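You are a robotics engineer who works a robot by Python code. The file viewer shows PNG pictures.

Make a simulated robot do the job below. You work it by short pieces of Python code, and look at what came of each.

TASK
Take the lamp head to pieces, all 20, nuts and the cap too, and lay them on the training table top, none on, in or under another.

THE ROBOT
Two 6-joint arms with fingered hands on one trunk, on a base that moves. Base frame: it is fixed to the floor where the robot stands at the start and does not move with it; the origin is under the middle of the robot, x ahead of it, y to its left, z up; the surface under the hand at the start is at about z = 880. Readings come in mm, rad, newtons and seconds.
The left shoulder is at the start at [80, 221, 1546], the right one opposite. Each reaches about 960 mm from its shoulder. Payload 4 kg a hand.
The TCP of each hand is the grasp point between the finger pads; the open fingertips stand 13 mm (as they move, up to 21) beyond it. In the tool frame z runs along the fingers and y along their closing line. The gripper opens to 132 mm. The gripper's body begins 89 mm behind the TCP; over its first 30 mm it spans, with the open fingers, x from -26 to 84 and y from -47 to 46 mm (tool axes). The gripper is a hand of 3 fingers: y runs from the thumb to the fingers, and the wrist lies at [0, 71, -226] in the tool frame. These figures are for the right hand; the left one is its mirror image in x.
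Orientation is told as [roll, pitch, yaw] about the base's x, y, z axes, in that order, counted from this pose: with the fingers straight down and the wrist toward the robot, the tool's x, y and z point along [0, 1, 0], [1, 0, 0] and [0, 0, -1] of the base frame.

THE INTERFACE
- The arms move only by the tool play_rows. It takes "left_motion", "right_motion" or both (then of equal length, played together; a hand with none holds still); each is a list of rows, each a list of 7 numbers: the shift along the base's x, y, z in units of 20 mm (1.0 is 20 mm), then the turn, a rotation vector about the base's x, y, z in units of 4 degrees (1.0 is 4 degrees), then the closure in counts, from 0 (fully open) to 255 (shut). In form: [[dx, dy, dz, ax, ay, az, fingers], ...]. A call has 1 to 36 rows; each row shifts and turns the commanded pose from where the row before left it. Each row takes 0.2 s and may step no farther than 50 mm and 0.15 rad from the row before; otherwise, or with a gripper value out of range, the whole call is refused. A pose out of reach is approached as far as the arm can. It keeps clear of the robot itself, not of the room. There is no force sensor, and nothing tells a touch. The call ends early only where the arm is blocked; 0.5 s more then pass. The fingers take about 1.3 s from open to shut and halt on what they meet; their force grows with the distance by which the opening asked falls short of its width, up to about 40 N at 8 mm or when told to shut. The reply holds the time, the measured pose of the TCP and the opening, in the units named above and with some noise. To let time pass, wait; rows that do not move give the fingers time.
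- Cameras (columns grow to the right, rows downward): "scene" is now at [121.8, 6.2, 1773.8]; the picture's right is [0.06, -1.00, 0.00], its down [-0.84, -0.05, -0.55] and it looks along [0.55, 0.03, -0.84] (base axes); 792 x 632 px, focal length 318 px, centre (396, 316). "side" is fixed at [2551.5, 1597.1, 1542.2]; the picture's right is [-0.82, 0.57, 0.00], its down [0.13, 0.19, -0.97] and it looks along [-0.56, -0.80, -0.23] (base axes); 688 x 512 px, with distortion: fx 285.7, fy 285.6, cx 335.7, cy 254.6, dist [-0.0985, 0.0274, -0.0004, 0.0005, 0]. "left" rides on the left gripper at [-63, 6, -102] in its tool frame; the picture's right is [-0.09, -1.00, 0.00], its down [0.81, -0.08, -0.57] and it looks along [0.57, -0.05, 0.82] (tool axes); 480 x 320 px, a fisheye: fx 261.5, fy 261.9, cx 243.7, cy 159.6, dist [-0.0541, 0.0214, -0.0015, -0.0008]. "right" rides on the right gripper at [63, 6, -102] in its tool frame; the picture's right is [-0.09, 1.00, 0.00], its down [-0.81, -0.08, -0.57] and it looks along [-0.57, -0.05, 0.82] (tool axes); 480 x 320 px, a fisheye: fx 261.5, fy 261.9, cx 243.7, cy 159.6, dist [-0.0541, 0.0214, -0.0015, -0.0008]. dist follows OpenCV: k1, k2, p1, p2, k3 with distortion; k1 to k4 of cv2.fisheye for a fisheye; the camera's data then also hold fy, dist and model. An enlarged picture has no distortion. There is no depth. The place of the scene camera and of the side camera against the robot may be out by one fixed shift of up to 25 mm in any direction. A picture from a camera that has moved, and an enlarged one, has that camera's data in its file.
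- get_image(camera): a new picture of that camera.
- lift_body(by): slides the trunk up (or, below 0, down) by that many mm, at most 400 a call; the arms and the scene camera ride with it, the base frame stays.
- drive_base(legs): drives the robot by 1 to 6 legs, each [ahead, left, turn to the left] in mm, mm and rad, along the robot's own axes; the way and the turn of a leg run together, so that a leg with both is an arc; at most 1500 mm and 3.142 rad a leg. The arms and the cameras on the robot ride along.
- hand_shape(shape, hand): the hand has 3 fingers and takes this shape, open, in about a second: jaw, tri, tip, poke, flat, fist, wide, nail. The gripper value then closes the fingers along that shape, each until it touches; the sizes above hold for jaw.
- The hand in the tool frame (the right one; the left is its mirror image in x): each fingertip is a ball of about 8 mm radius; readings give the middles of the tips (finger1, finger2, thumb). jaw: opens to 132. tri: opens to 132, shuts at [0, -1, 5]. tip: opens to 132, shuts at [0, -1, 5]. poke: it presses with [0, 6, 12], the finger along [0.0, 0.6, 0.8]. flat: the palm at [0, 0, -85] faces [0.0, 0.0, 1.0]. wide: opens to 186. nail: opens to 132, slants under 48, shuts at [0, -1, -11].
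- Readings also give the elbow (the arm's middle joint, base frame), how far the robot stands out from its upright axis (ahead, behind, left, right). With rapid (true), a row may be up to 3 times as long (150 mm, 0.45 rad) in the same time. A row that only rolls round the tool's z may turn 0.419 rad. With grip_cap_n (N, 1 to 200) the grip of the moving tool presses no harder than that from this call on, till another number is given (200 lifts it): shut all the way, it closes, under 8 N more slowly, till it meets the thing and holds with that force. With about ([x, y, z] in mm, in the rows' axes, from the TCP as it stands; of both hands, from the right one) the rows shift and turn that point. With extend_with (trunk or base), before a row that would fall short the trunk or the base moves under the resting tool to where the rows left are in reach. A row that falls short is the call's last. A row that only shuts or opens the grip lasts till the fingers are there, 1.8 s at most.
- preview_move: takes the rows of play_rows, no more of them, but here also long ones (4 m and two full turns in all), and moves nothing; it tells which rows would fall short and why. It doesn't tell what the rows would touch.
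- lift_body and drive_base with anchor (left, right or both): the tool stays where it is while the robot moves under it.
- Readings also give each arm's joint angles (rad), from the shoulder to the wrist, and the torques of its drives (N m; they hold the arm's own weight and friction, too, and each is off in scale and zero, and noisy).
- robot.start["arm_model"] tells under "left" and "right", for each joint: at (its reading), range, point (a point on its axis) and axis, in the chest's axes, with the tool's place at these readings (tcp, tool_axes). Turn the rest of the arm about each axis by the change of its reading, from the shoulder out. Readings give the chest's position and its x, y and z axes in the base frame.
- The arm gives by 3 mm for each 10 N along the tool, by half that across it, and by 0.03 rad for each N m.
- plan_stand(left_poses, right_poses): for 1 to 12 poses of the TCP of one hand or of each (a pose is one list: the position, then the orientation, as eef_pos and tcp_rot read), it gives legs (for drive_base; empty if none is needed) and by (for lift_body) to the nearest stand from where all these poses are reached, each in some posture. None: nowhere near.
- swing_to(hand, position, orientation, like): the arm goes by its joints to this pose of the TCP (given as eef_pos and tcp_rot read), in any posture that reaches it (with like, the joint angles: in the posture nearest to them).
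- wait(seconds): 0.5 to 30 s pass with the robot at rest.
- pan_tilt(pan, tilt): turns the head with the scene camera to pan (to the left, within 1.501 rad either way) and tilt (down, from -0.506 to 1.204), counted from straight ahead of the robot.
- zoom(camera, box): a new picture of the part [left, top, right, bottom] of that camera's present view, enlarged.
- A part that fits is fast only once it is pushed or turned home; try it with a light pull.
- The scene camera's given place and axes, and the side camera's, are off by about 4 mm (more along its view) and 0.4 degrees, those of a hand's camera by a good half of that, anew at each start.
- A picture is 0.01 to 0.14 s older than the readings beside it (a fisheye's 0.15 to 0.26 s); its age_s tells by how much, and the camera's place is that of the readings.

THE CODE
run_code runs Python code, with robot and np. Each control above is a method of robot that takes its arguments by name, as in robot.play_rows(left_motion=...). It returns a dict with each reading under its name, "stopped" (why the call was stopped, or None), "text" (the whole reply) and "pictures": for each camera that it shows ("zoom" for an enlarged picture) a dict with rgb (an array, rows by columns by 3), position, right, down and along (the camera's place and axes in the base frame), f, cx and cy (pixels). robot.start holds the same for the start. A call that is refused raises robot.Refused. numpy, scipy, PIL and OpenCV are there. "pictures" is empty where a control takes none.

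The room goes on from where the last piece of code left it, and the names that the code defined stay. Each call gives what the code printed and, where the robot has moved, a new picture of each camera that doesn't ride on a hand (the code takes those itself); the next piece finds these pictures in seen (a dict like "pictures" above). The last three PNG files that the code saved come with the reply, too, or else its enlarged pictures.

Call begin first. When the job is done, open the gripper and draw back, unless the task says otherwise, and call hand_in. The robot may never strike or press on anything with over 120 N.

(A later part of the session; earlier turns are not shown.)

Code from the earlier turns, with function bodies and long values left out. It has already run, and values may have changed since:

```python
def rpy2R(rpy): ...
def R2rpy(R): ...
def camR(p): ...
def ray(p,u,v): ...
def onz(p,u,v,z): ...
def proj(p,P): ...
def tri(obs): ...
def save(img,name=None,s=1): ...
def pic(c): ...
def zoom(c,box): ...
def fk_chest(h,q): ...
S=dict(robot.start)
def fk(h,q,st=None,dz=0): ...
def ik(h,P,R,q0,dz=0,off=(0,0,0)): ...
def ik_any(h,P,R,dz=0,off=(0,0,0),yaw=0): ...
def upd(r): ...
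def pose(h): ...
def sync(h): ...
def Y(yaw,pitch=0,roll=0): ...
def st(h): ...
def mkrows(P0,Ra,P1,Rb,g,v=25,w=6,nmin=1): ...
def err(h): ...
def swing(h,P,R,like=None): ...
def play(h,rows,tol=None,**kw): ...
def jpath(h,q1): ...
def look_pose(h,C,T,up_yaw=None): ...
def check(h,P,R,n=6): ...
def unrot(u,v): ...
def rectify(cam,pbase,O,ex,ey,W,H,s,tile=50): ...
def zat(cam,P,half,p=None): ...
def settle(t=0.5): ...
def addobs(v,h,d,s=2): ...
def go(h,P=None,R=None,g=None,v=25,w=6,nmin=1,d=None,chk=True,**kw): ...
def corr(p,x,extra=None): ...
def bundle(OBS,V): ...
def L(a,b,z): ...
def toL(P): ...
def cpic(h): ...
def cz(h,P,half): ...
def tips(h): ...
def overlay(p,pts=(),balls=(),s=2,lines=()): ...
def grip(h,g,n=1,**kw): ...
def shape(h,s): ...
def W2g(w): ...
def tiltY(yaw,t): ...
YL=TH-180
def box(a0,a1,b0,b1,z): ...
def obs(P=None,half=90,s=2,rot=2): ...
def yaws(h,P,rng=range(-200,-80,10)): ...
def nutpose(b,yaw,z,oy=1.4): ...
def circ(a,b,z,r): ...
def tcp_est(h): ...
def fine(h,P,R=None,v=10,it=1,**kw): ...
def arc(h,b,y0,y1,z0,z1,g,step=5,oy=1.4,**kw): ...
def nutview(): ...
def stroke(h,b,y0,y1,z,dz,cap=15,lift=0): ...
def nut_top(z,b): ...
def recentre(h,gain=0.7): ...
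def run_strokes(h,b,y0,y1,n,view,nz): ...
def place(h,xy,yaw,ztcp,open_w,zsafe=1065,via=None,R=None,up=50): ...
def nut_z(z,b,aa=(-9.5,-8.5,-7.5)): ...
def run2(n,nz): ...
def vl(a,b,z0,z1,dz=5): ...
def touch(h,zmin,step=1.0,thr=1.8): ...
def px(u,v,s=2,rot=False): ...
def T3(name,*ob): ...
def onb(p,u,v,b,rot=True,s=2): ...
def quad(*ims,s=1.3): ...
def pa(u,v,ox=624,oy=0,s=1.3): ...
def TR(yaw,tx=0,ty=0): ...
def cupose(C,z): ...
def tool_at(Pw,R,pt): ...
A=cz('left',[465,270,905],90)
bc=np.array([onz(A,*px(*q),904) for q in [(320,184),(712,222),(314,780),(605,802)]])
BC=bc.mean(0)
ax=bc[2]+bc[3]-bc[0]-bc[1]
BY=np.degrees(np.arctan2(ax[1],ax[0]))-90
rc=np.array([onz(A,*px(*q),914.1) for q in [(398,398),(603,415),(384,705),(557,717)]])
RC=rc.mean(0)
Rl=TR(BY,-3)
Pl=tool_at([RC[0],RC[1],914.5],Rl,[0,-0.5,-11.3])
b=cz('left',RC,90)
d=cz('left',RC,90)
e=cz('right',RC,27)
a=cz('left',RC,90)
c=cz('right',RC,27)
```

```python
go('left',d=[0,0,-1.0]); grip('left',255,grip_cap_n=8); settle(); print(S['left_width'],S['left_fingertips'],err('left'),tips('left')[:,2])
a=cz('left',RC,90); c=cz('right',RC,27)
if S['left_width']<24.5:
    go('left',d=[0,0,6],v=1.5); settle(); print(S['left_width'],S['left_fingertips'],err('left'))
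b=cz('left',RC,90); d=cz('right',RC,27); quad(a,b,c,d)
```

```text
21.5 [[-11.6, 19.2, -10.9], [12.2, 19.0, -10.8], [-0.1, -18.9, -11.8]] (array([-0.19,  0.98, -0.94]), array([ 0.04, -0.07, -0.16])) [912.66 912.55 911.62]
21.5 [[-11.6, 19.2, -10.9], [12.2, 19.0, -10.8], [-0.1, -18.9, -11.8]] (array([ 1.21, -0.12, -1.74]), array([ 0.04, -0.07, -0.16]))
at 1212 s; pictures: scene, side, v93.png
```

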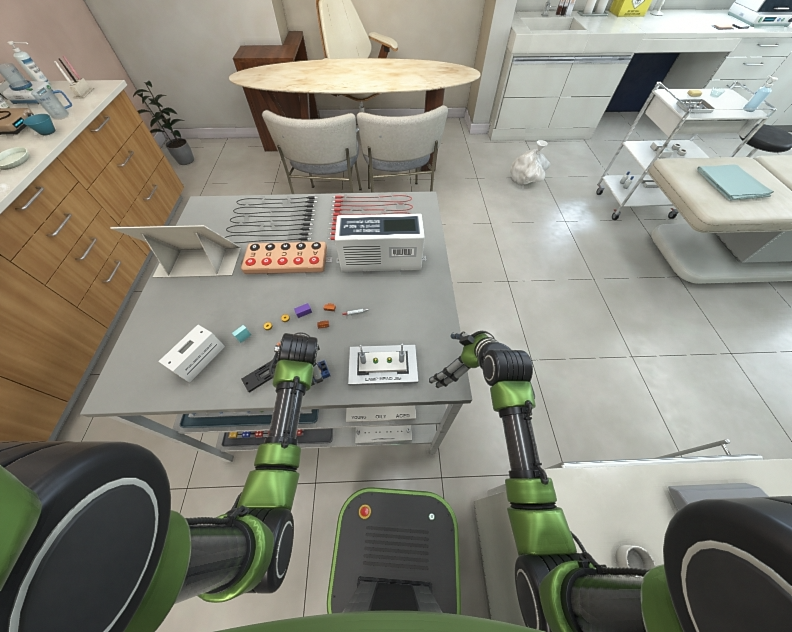

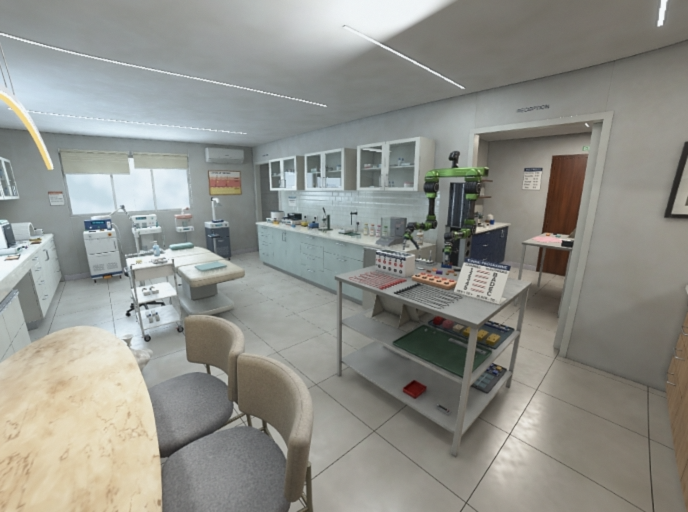

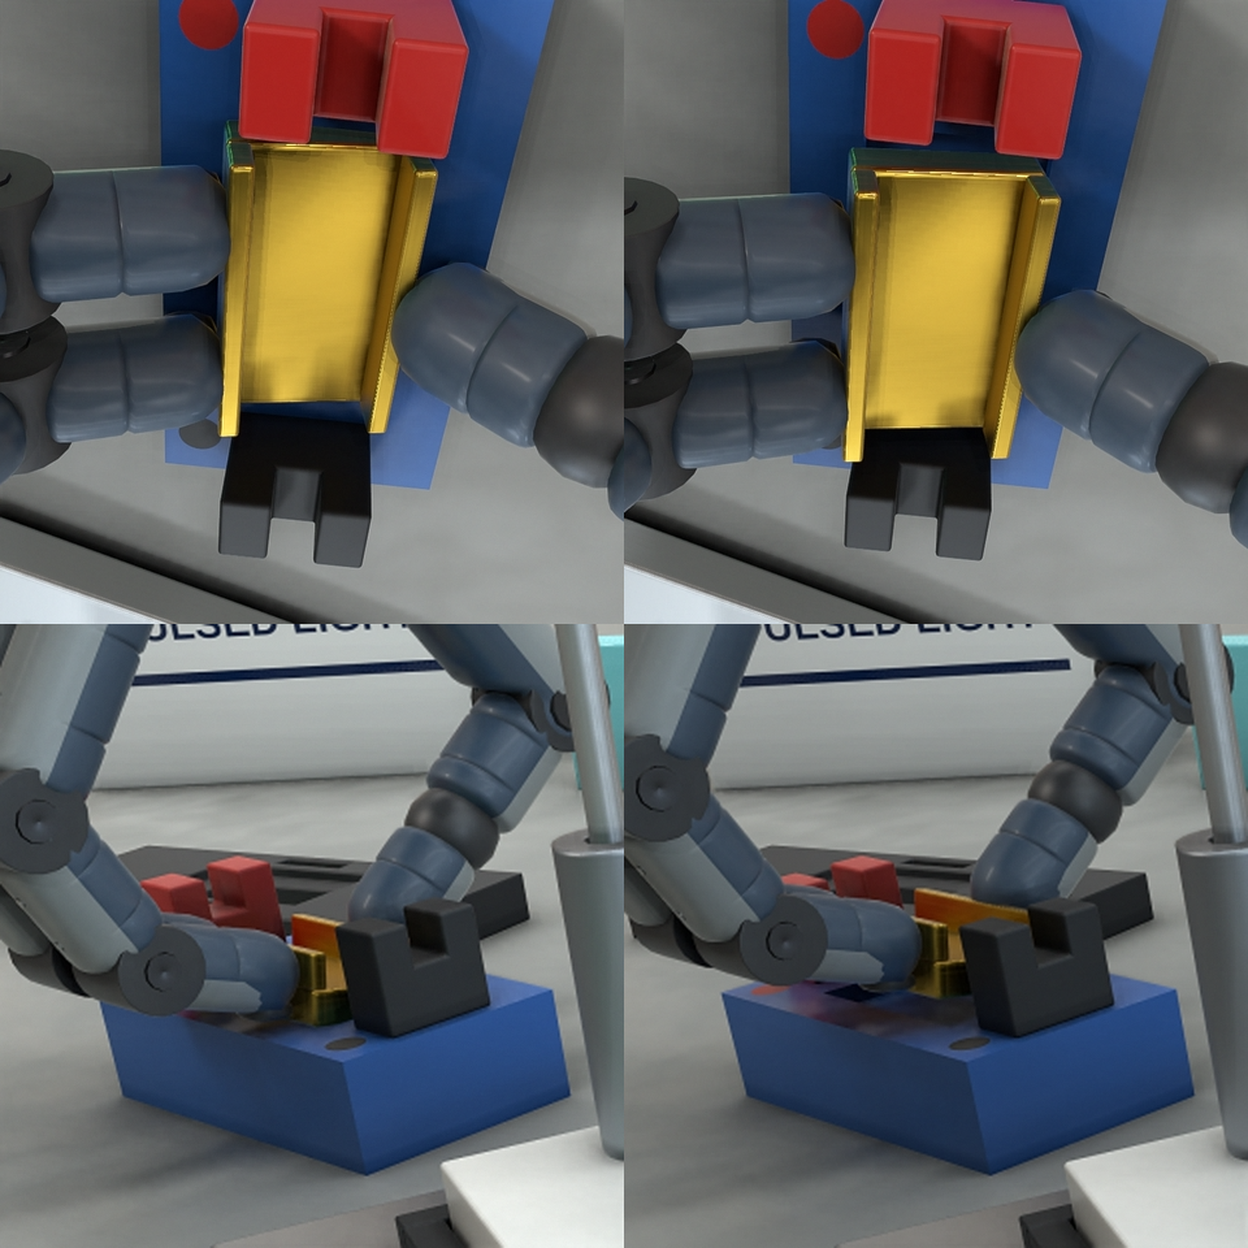

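```python
go('left',d=[0,0,26],v=3); print(S['left_width'])
go('left',[590,255,932],TR(-158,-3),v=10); go('left',[655,170,925],TR(-168,-3),v=10); go('left',[655,70,905],TR(-176,-3),v=10); print(S['left_width'])
fine('left',[655,70,889],v=4); touch('left',880.5); print(S['left_width']); a=cz('left',pose('left')[0],90)
grip('left',W2g(34)); settle(); go('left',d=[0,0,50],v=8); b=cz('left',[655,70,890],110)
go('left',[655,170,960],Y(-168)); go('left',[540,270,975],Y(-140)); shape('left','jaw'); grip('left',W2g(40)); go('left',[465,270,960],Y(BY+90)); settle(); st('left')
B=cz('left',[465,270,915],100); quad(a,b); save(B,s=2)
```

```text
21.5
21.5
[(np.float64(888.0), np.float64(0.2), np.float64(0.1), np.float64(-0.3)), (np.float64(887.0), np.float64(-0.3), np.float64(0.4), np.float64(-0.3)), (np.float64(886.0), np.float64(0.7), np.float64(0.4), np.float64(-0.1)), (np.float64(885.0), np.float64(0.3), np.float64(-0.0), np.float64(-0.4)), (np.float64(884.0), np.float64(-0.2), np.float64(-0.1), np.float64(-0.3)), (np.float64(883.0), np.float64(0.4), np.float64(-0.6), np.float64(-0.2)), (np.float64(882.0), np.float64(1.2), np.float64(-1.8), np.float64(-0.1)), (np.float64(881.0), np.float64(2.2), np.float64(-1.7), np.float64(-0.1))]
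20.7
preview: every row is in reach
left fingertips at the last pose, as now bent (base frame): [[468.0, 240.0, 955.0], [489.0, 252.0, 955.0], [452.0, 296.0, 956.0]]
left pos [463.6 269.9 959.5] rpy [  0.11   0.06 -61.82] w 40.8 q [-0.03  0.09  0.    1.63 -0.67 -2.01 -1.25] t 1243.6
at 1244 s; pictures: scene, side, v94.png, v95.png
```

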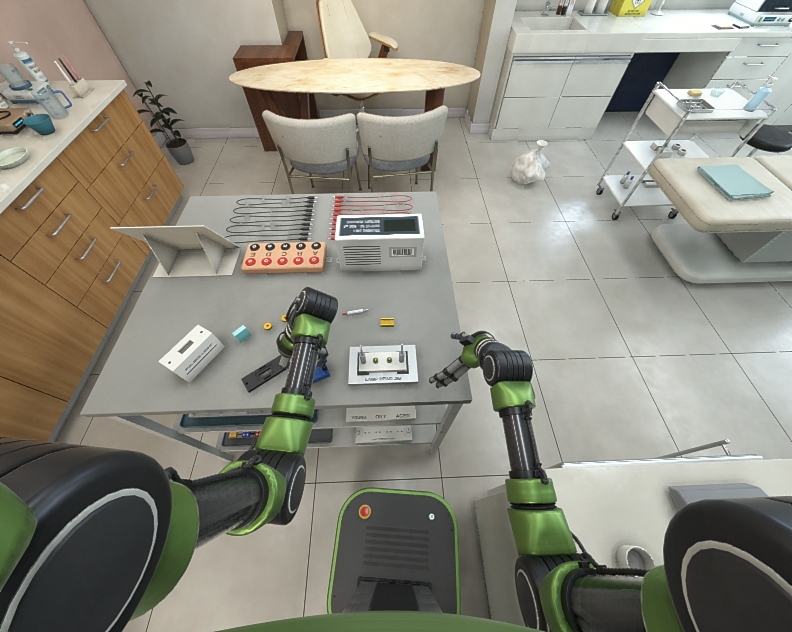

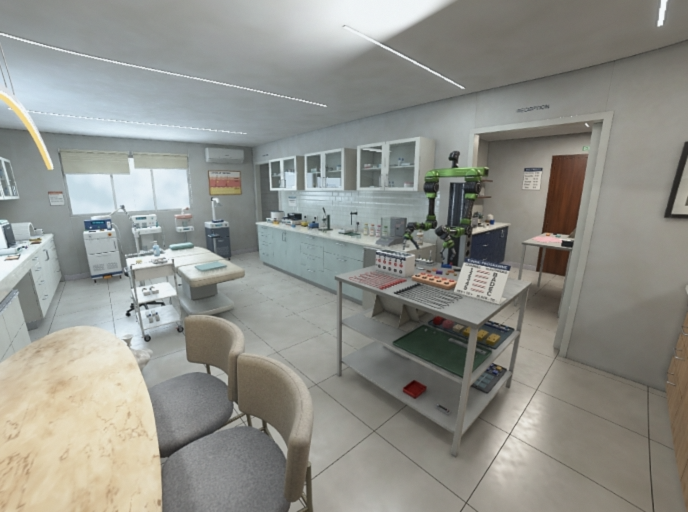

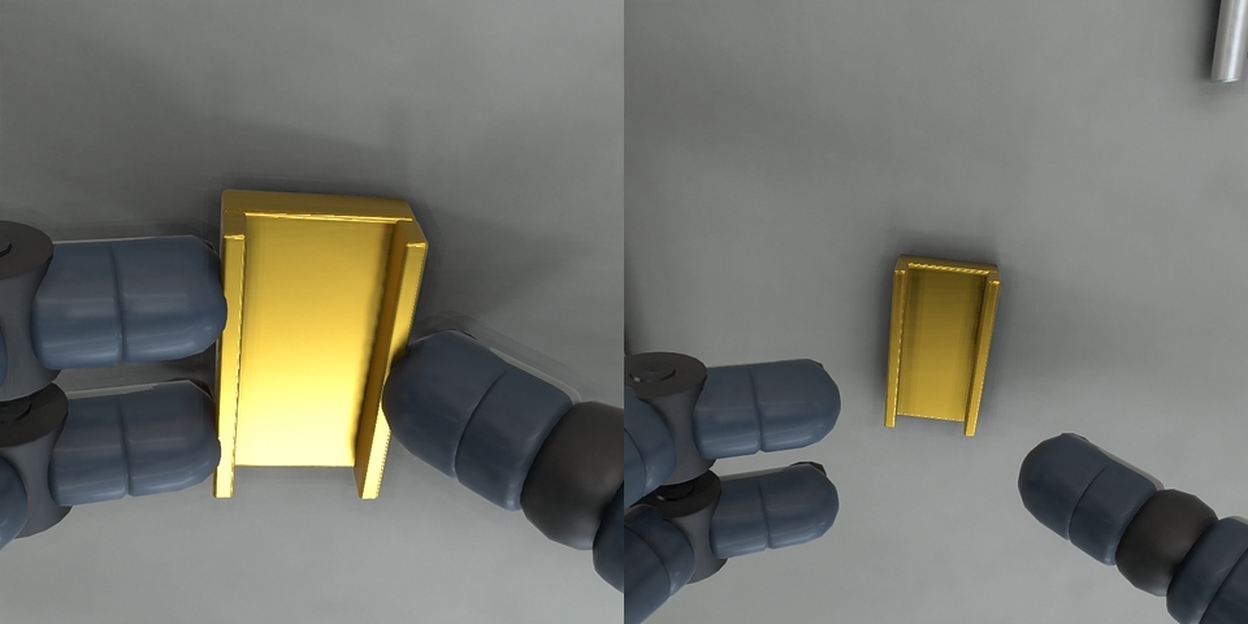

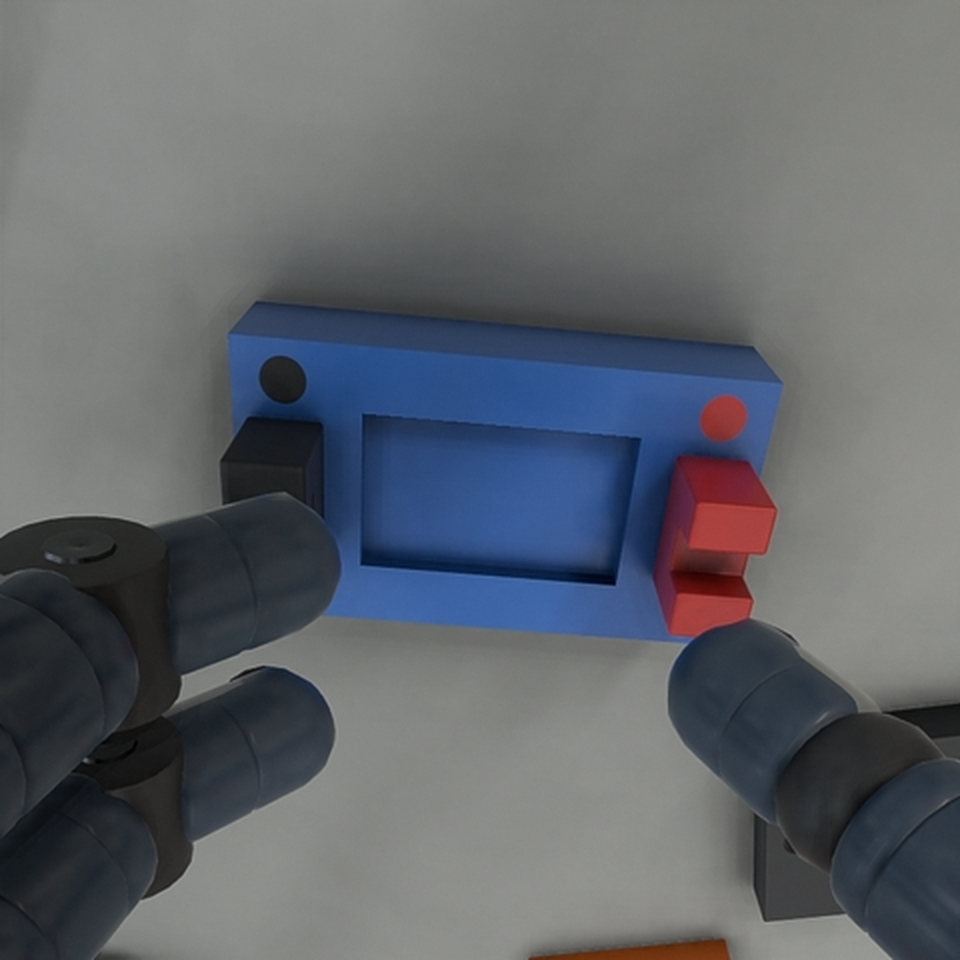

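```python
bc=np.array([onz(B,*px(*q),904) for q in [(229,334),(783,383)]]); ax=bc[0]-bc[1]; HY=np.degrees(np.arctan2(ax[1],ax[0])); u=ax/np.linalg.norm(ax); n=np.array([-u[1],u[0],0])
BC=bc.mean(0)+23*n; print(BC,HY,np.linalg.norm(ax))
rr=np.array([onz(B,*px(*q),924.2) for q in [(692,501),(777,508),(669,634),(748,638)]]); print(rr,rr.mean(0),BC-34*u)
HB=BC+34*u; HR=BC-34*u
Rh=TR(HY,-3); print(check('left',[HB[0],HB[1],940],Rh),check('left',[HR[0],HR[1],940],Rh))
go('left',[465,270,945],Rh); grip('left',W2g(24))
Ph=tool_at([HB[0],HB[1],915],Rh,[0,-0.5,4.3]); print(fine('left',Ph+[0,0,22],Rh,it=2)); a=cz('left',HB+[0,0,15],90)
go('left',Ph,v=4); settle(); print(recentre('left',0.5)); b=cz('left',HB+[0,0,15],90)
grip('left',255,grip_cap_n=10); print(S['left_width'],S['left_fingertips'],err('left')); c=cz('left',HB+[0,0,15],90)
go('left',d=[0,0,5],v=1.2); settle(); print(S['left_width'],S['left_fingertips'],err('left')); d=cz('right',HB+[0,0,10],27); quad(a,b,c,d)
```

```text
[463.64 269.69 904.  ] -61.55893507395613 83.45708470689502
[[441.26 288.08 924.2 ]
 [435.43 298.85 924.2 ]
 [459.74 298.91 924.2 ]
 [453.6  309.53 924.2 ]] [447.51 298.84 924.2 ] [447.45 299.58 904.  ]
(True, array([-0.07,  0.13,  0.  ,  1.52, -0.58, -1.97, -1.15])) (True, array([ 0.07,  0.04,  0.  ,  1.63, -0.62, -1.91, -1.28]))
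[ 0.69  0.77 -0.83]
[-0.26 -0.71  0.55]
6.7 [[-11.9, 12.7, 5.7], [12.2, 10.8, 6.1], [-0.1, -11.9, 4.1]] (array([-0.86,  0.85, -1.22]), array([-0.16, -0.02,  0.13]))
6.7 [[-11.9, 12.7, 5.7], [12.5, 10.5, 5.9], [-0.3, -12.5, 3.4]] (array([ 0.24,  0.45, -0.52]), array([-0.  , -0.07,  0.14]))
at 1255 s; pictures: scene, side, v96.png
```

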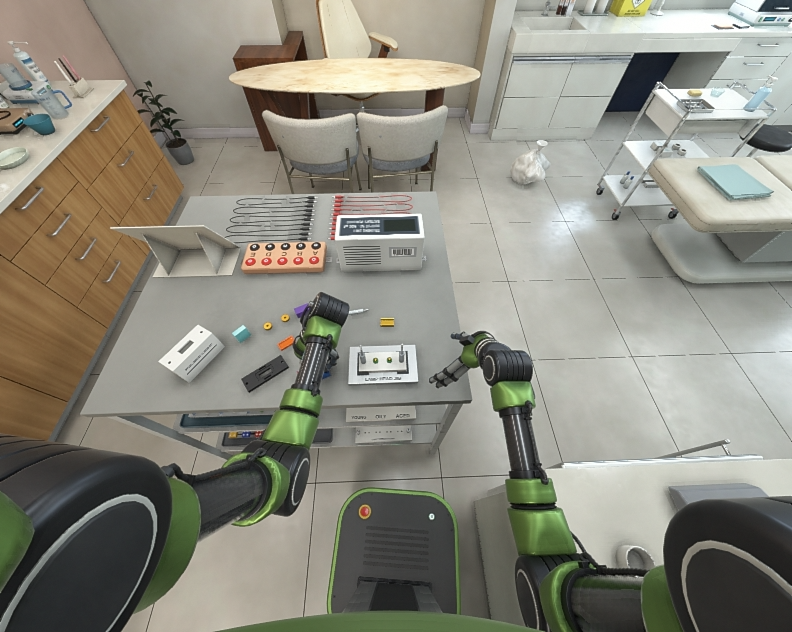

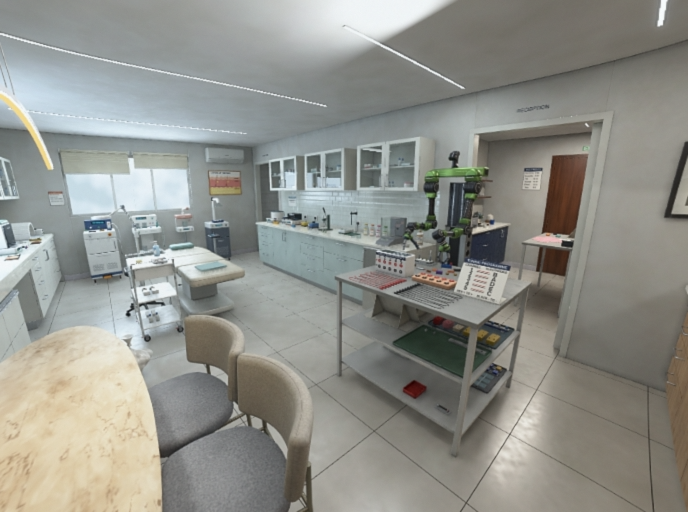

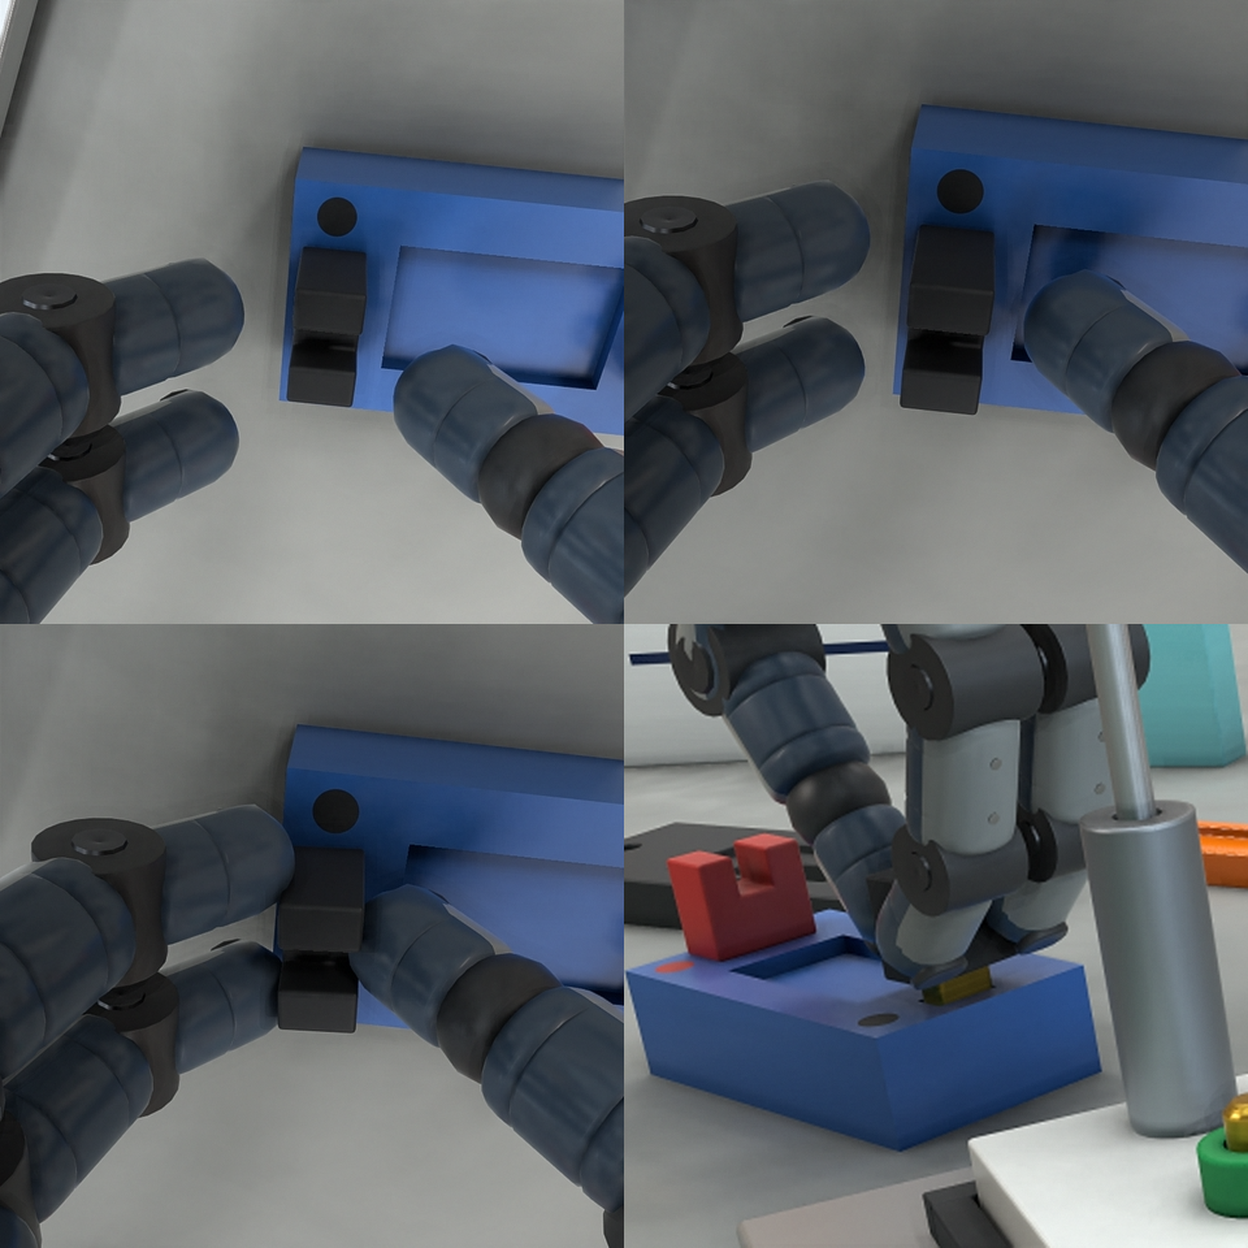

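```python
go('left',d=[0,0,14],v=2); settle(); print(S['left_width']); a=cz('right',HB+[0,0,20],27)
Rp=TR(-100,-3,38); print(ik('left',np.array([760,290,900.]),Rp,S['left_joint angles']))
go('left',d=[0,0,6],v=3); go('left',[530,280,955],TR(-85,-3),v=12,w=4); go('left',[760,290,950],Rp,v=15,w=4); print(S['left_width']); st('left')
b=cz('right',pose('left')[0],27)
fine('left',[760,290,911],v=7); touch('left',901); print(S['left_width'])
c=cz('left',pose('left')[0],90); d=cz('right',pose('left')[0],27); quad(a,b,c,d)
```

```text
7.0
(array([ 0.06,  0.58,  0.  ,  0.59, -0.95, -0.64, -0.91]), np.float64(5.048615020302366e-13))
7.5
left pos [760.2 290.2 949.8] rpy [  37.99   -3.09 -100.1 ] w 7.5 q [ 0.06  0.46  0.    0.95 -0.73 -0.8  -1.18] t 1263.4
[(np.float64(910.0), np.float64(1.1), np.float64(-0.9), np.float64(0.5)), (np.float64(909.0), np.float64(-0.3), np.float64(0.6), np.float64(-0.2)), (np.float64(908.0), np.float64(-0.4), np.float64(0.7), np.float64(-0.1)), (np.float64(907.0), np.float64(-1.9), np.float64(0.6), np.float64(-0.8)), (np.float64(906.0), np.float64(-2.2), np.float64(0.7), np.float64(-0.6)), (np.float64(905.0), np.float64(0.3), np.float64(-0.8), np.float64(0.4)), (np.float64(904.0), np.float64(0.9), np.float64(-0.2), np.float64(0.3)), (np.float64(903.0), np.float64(0.6), np.float64(0.5), np.float64(0.1)), (np.float64(902.0), np.float64(-0.4), np.float64(-0.3), np.float64(-0.9)), (np.float64(901.0), np.float64(0.2), np.float64(-0.8), np.float64(-1.3))]
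7.6
at 1273 s; pictures: scene, side, v97.png
```

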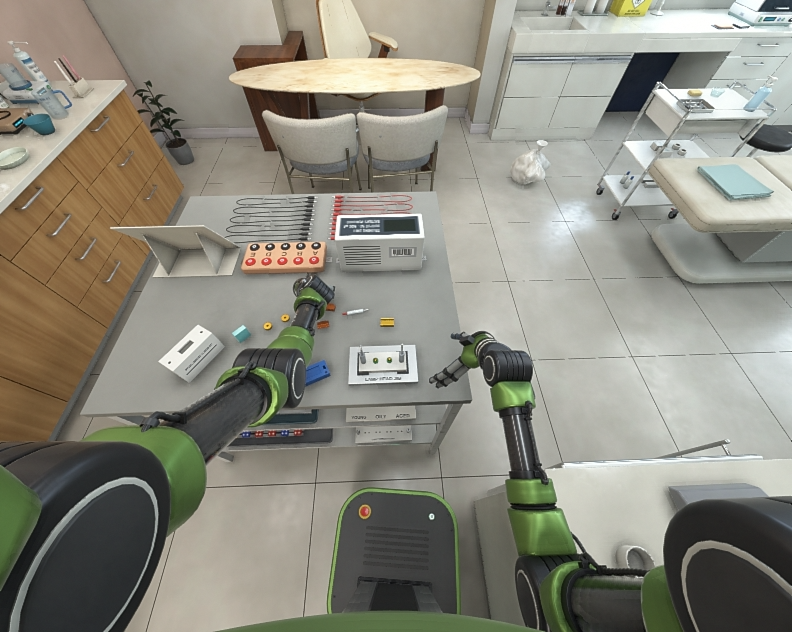

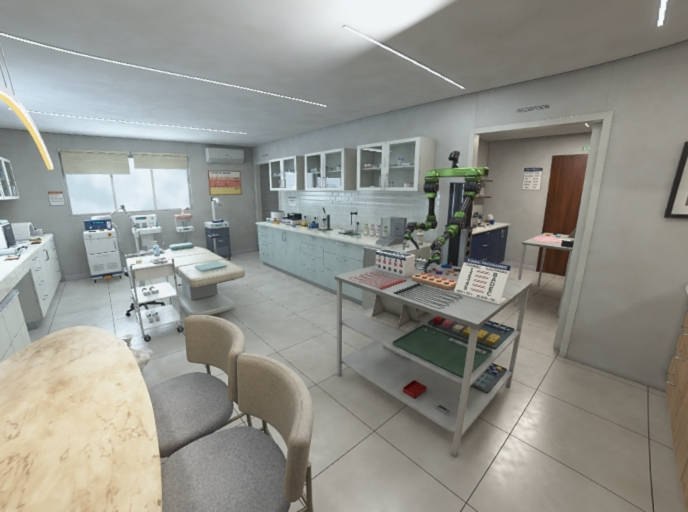

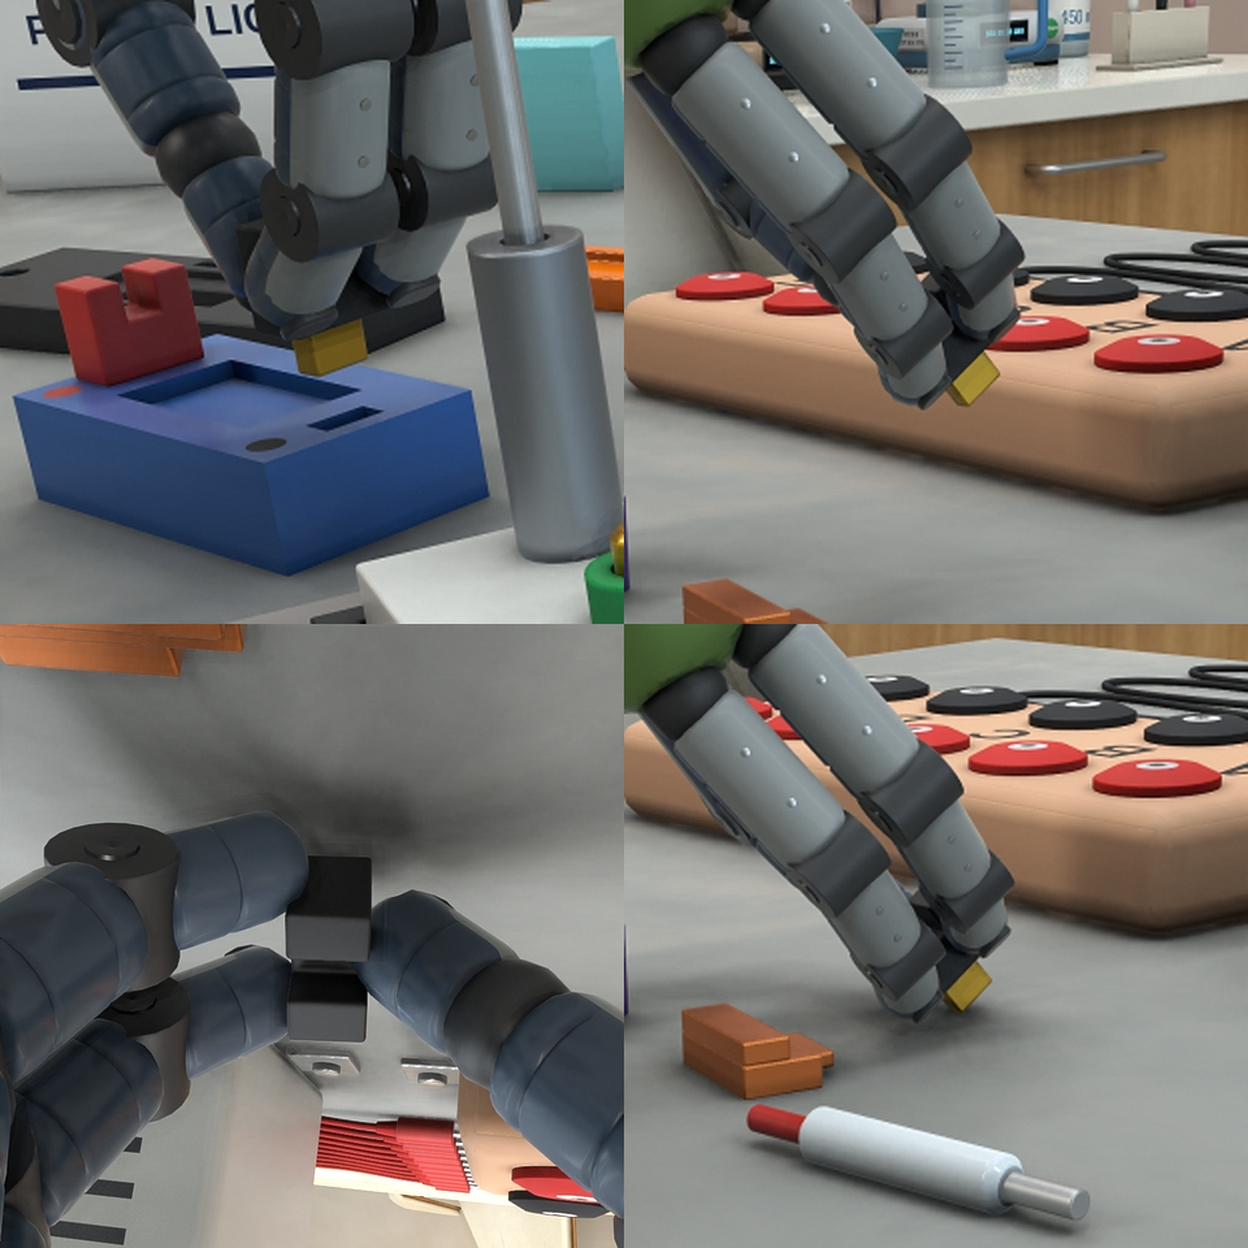

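```python
grip('left',W2g(15)); settle(); grip('left',W2g(40)); settle(); a=cz('left',pose('left')[0],90)
go('left',d=[0,0,50],v=8); b=cz('left',[760,290,890],90)
go('left',[530,300,960],TR(-85,-3)); grip('left',W2g(24))
Ph=tool_at([HR[0],HR[1],915],Rh,[0,-0.5,4.3]); go('left',Ph+[0,0,26],Rh); print(fine('left',Ph+[0,0,22],Rh,it=2)); c=cz('left',HR+[0,0,15],90)
quad(a,b); save(overlay(c,balls=tips('left'),pts=list(rr)))
```

```text
[-0.43  0.46  0.2 ]
at 1284 s; pictures: scene, side, v98.png, v99.png
```

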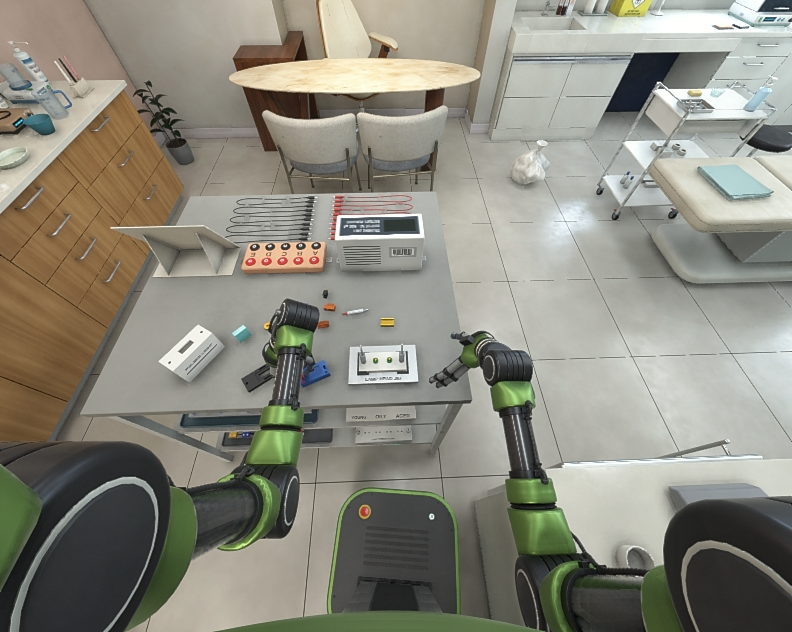

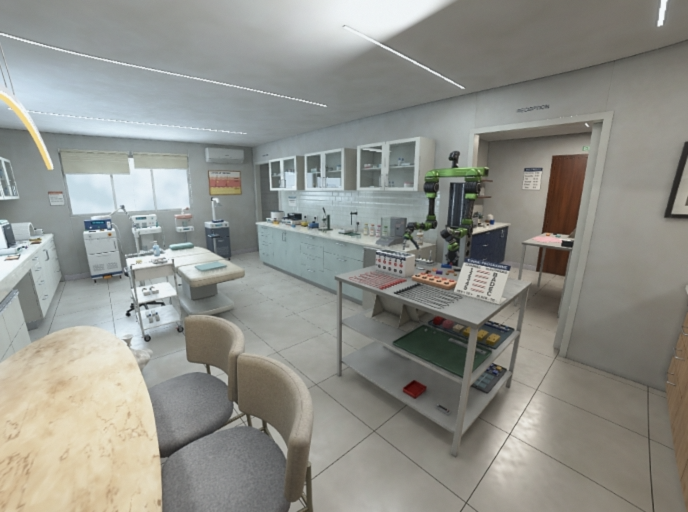

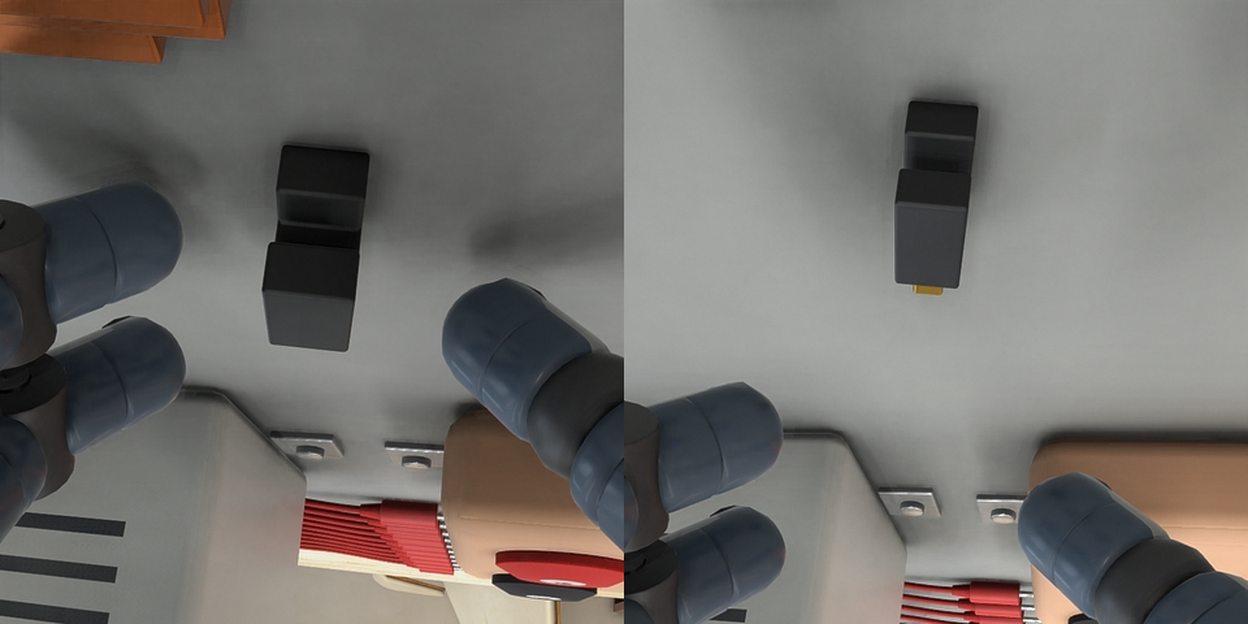

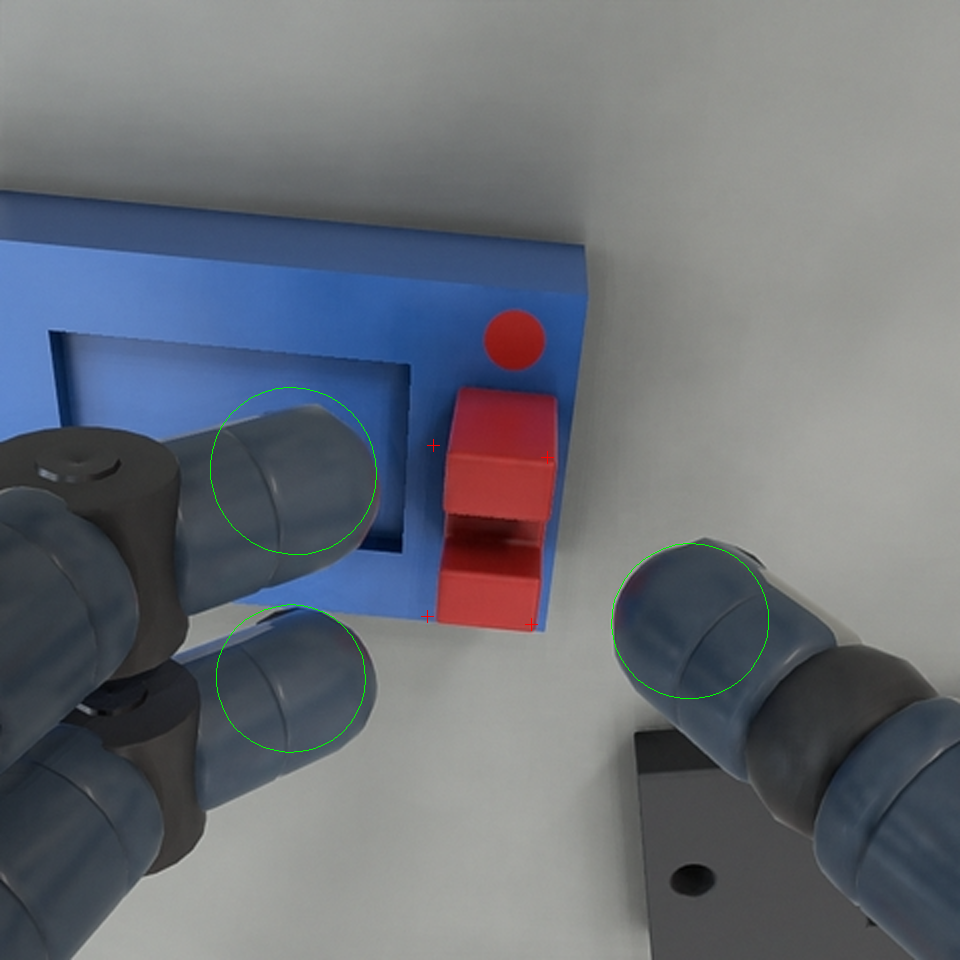

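```python
go('left',Ph,v=4); settle(); print(recentre('left',0.5))
grip('left',255,grip_cap_n=10); print(S['left_width'],S['left_fingertips'],err('left')); a=cz('left',HR+[0,0,15],90)
go('left',d=[0,0,6],v=1.2); go('left',d=[0,0,13],v=2); settle(); print(S['left_width']); b=cz('right',HR+[0,0,15],27); quad(a,b)
```

```text
[-0.73  0.51  0.05]
11.1 [[-11.5, 12.3, 5.3], [11.8, 11.0, 5.1], [-0.5, -12.8, 2.6]] (array([-0.68,  1.16, -0.22]), array([0.17, 0.09, 0.2 ]))
10.4
at 1291 s; pictures: scene, side, v100.png
```

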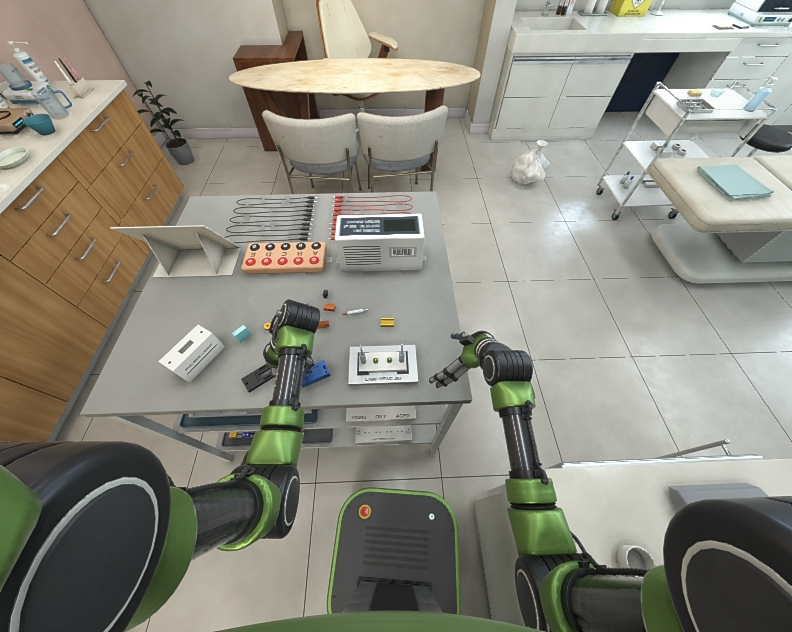

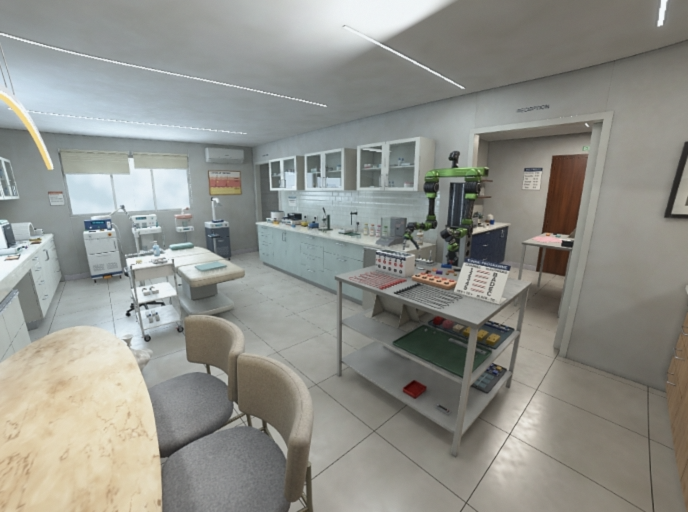

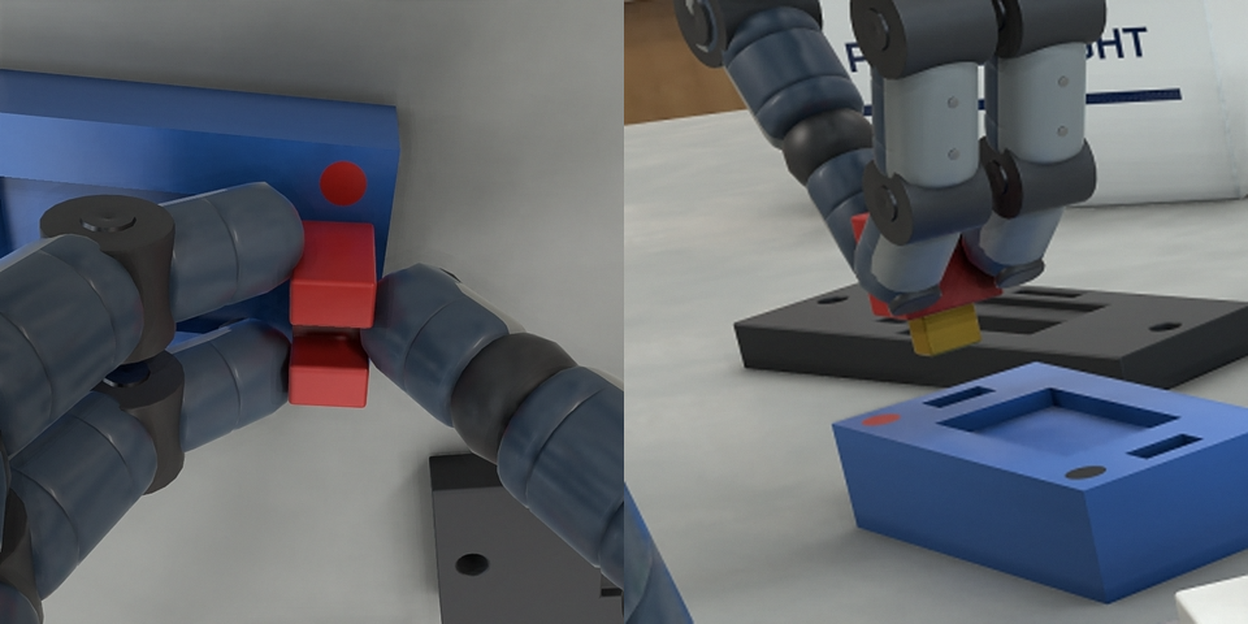

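```python
go('left',d=[0,0,6],v=3); go('left',[530,290,955],TR(-85,-3),v=12,w=4); go('left',[740,270,955],Rp,v=15,w=4); go('left',[765,220,935],Rp,v=10); print(S['left_width'])
fine('left',[765,220,908],v=7); touch('left',901); print(S['left_width']); a=cz('right',pose('left')[0],27)
grip('left',W2g(15)); settle(); grip('left',W2g(36)); settle(); go('left',d=[0,0,50],v=8); b=cz('left',[760,240,890],100); quad(a,b)
go('left',[700,230,1040],Rp); go('left',[580,200,1060],Y(-150)); grip('left',W2g(70)); go('left',L(0,0,1035),Y(YL)); settle(); A=cz('left',L(0,0,930),85); save(A,s=2)
Cc=cz('right',L(0,0,930),45); save(np.rot90(Cc['rgb'],2),s=2)
```

```text
10.9
[(np.float64(907.0), np.float64(1.2), np.float64(0.7), np.float64(-0.2)), (np.float64(906.0), np.float64(0.5), np.float64(0.4), np.float64(-0.3)), (np.float64(905.0), np.float64(0.1), np.float64(0.4), np.float64(-0.1)), (np.float64(904.0), np.float64(0.9), np.float64(0.4), np.float64(-0.0)), (np.float64(903.0), np.float64(-0.1), np.float64(-0.2), np.float64(0.2)), (np.float64(902.0), np.float64(1.5), np.float64(-1.0), np.float64(-1.0)), (np.float64(901.0), np.float64(2.1), np.float64(-2.6), np.float64(-0.8))]
10.3
at 1319 s; pictures: scene, side, v101.png, v102.png, v103.png
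```

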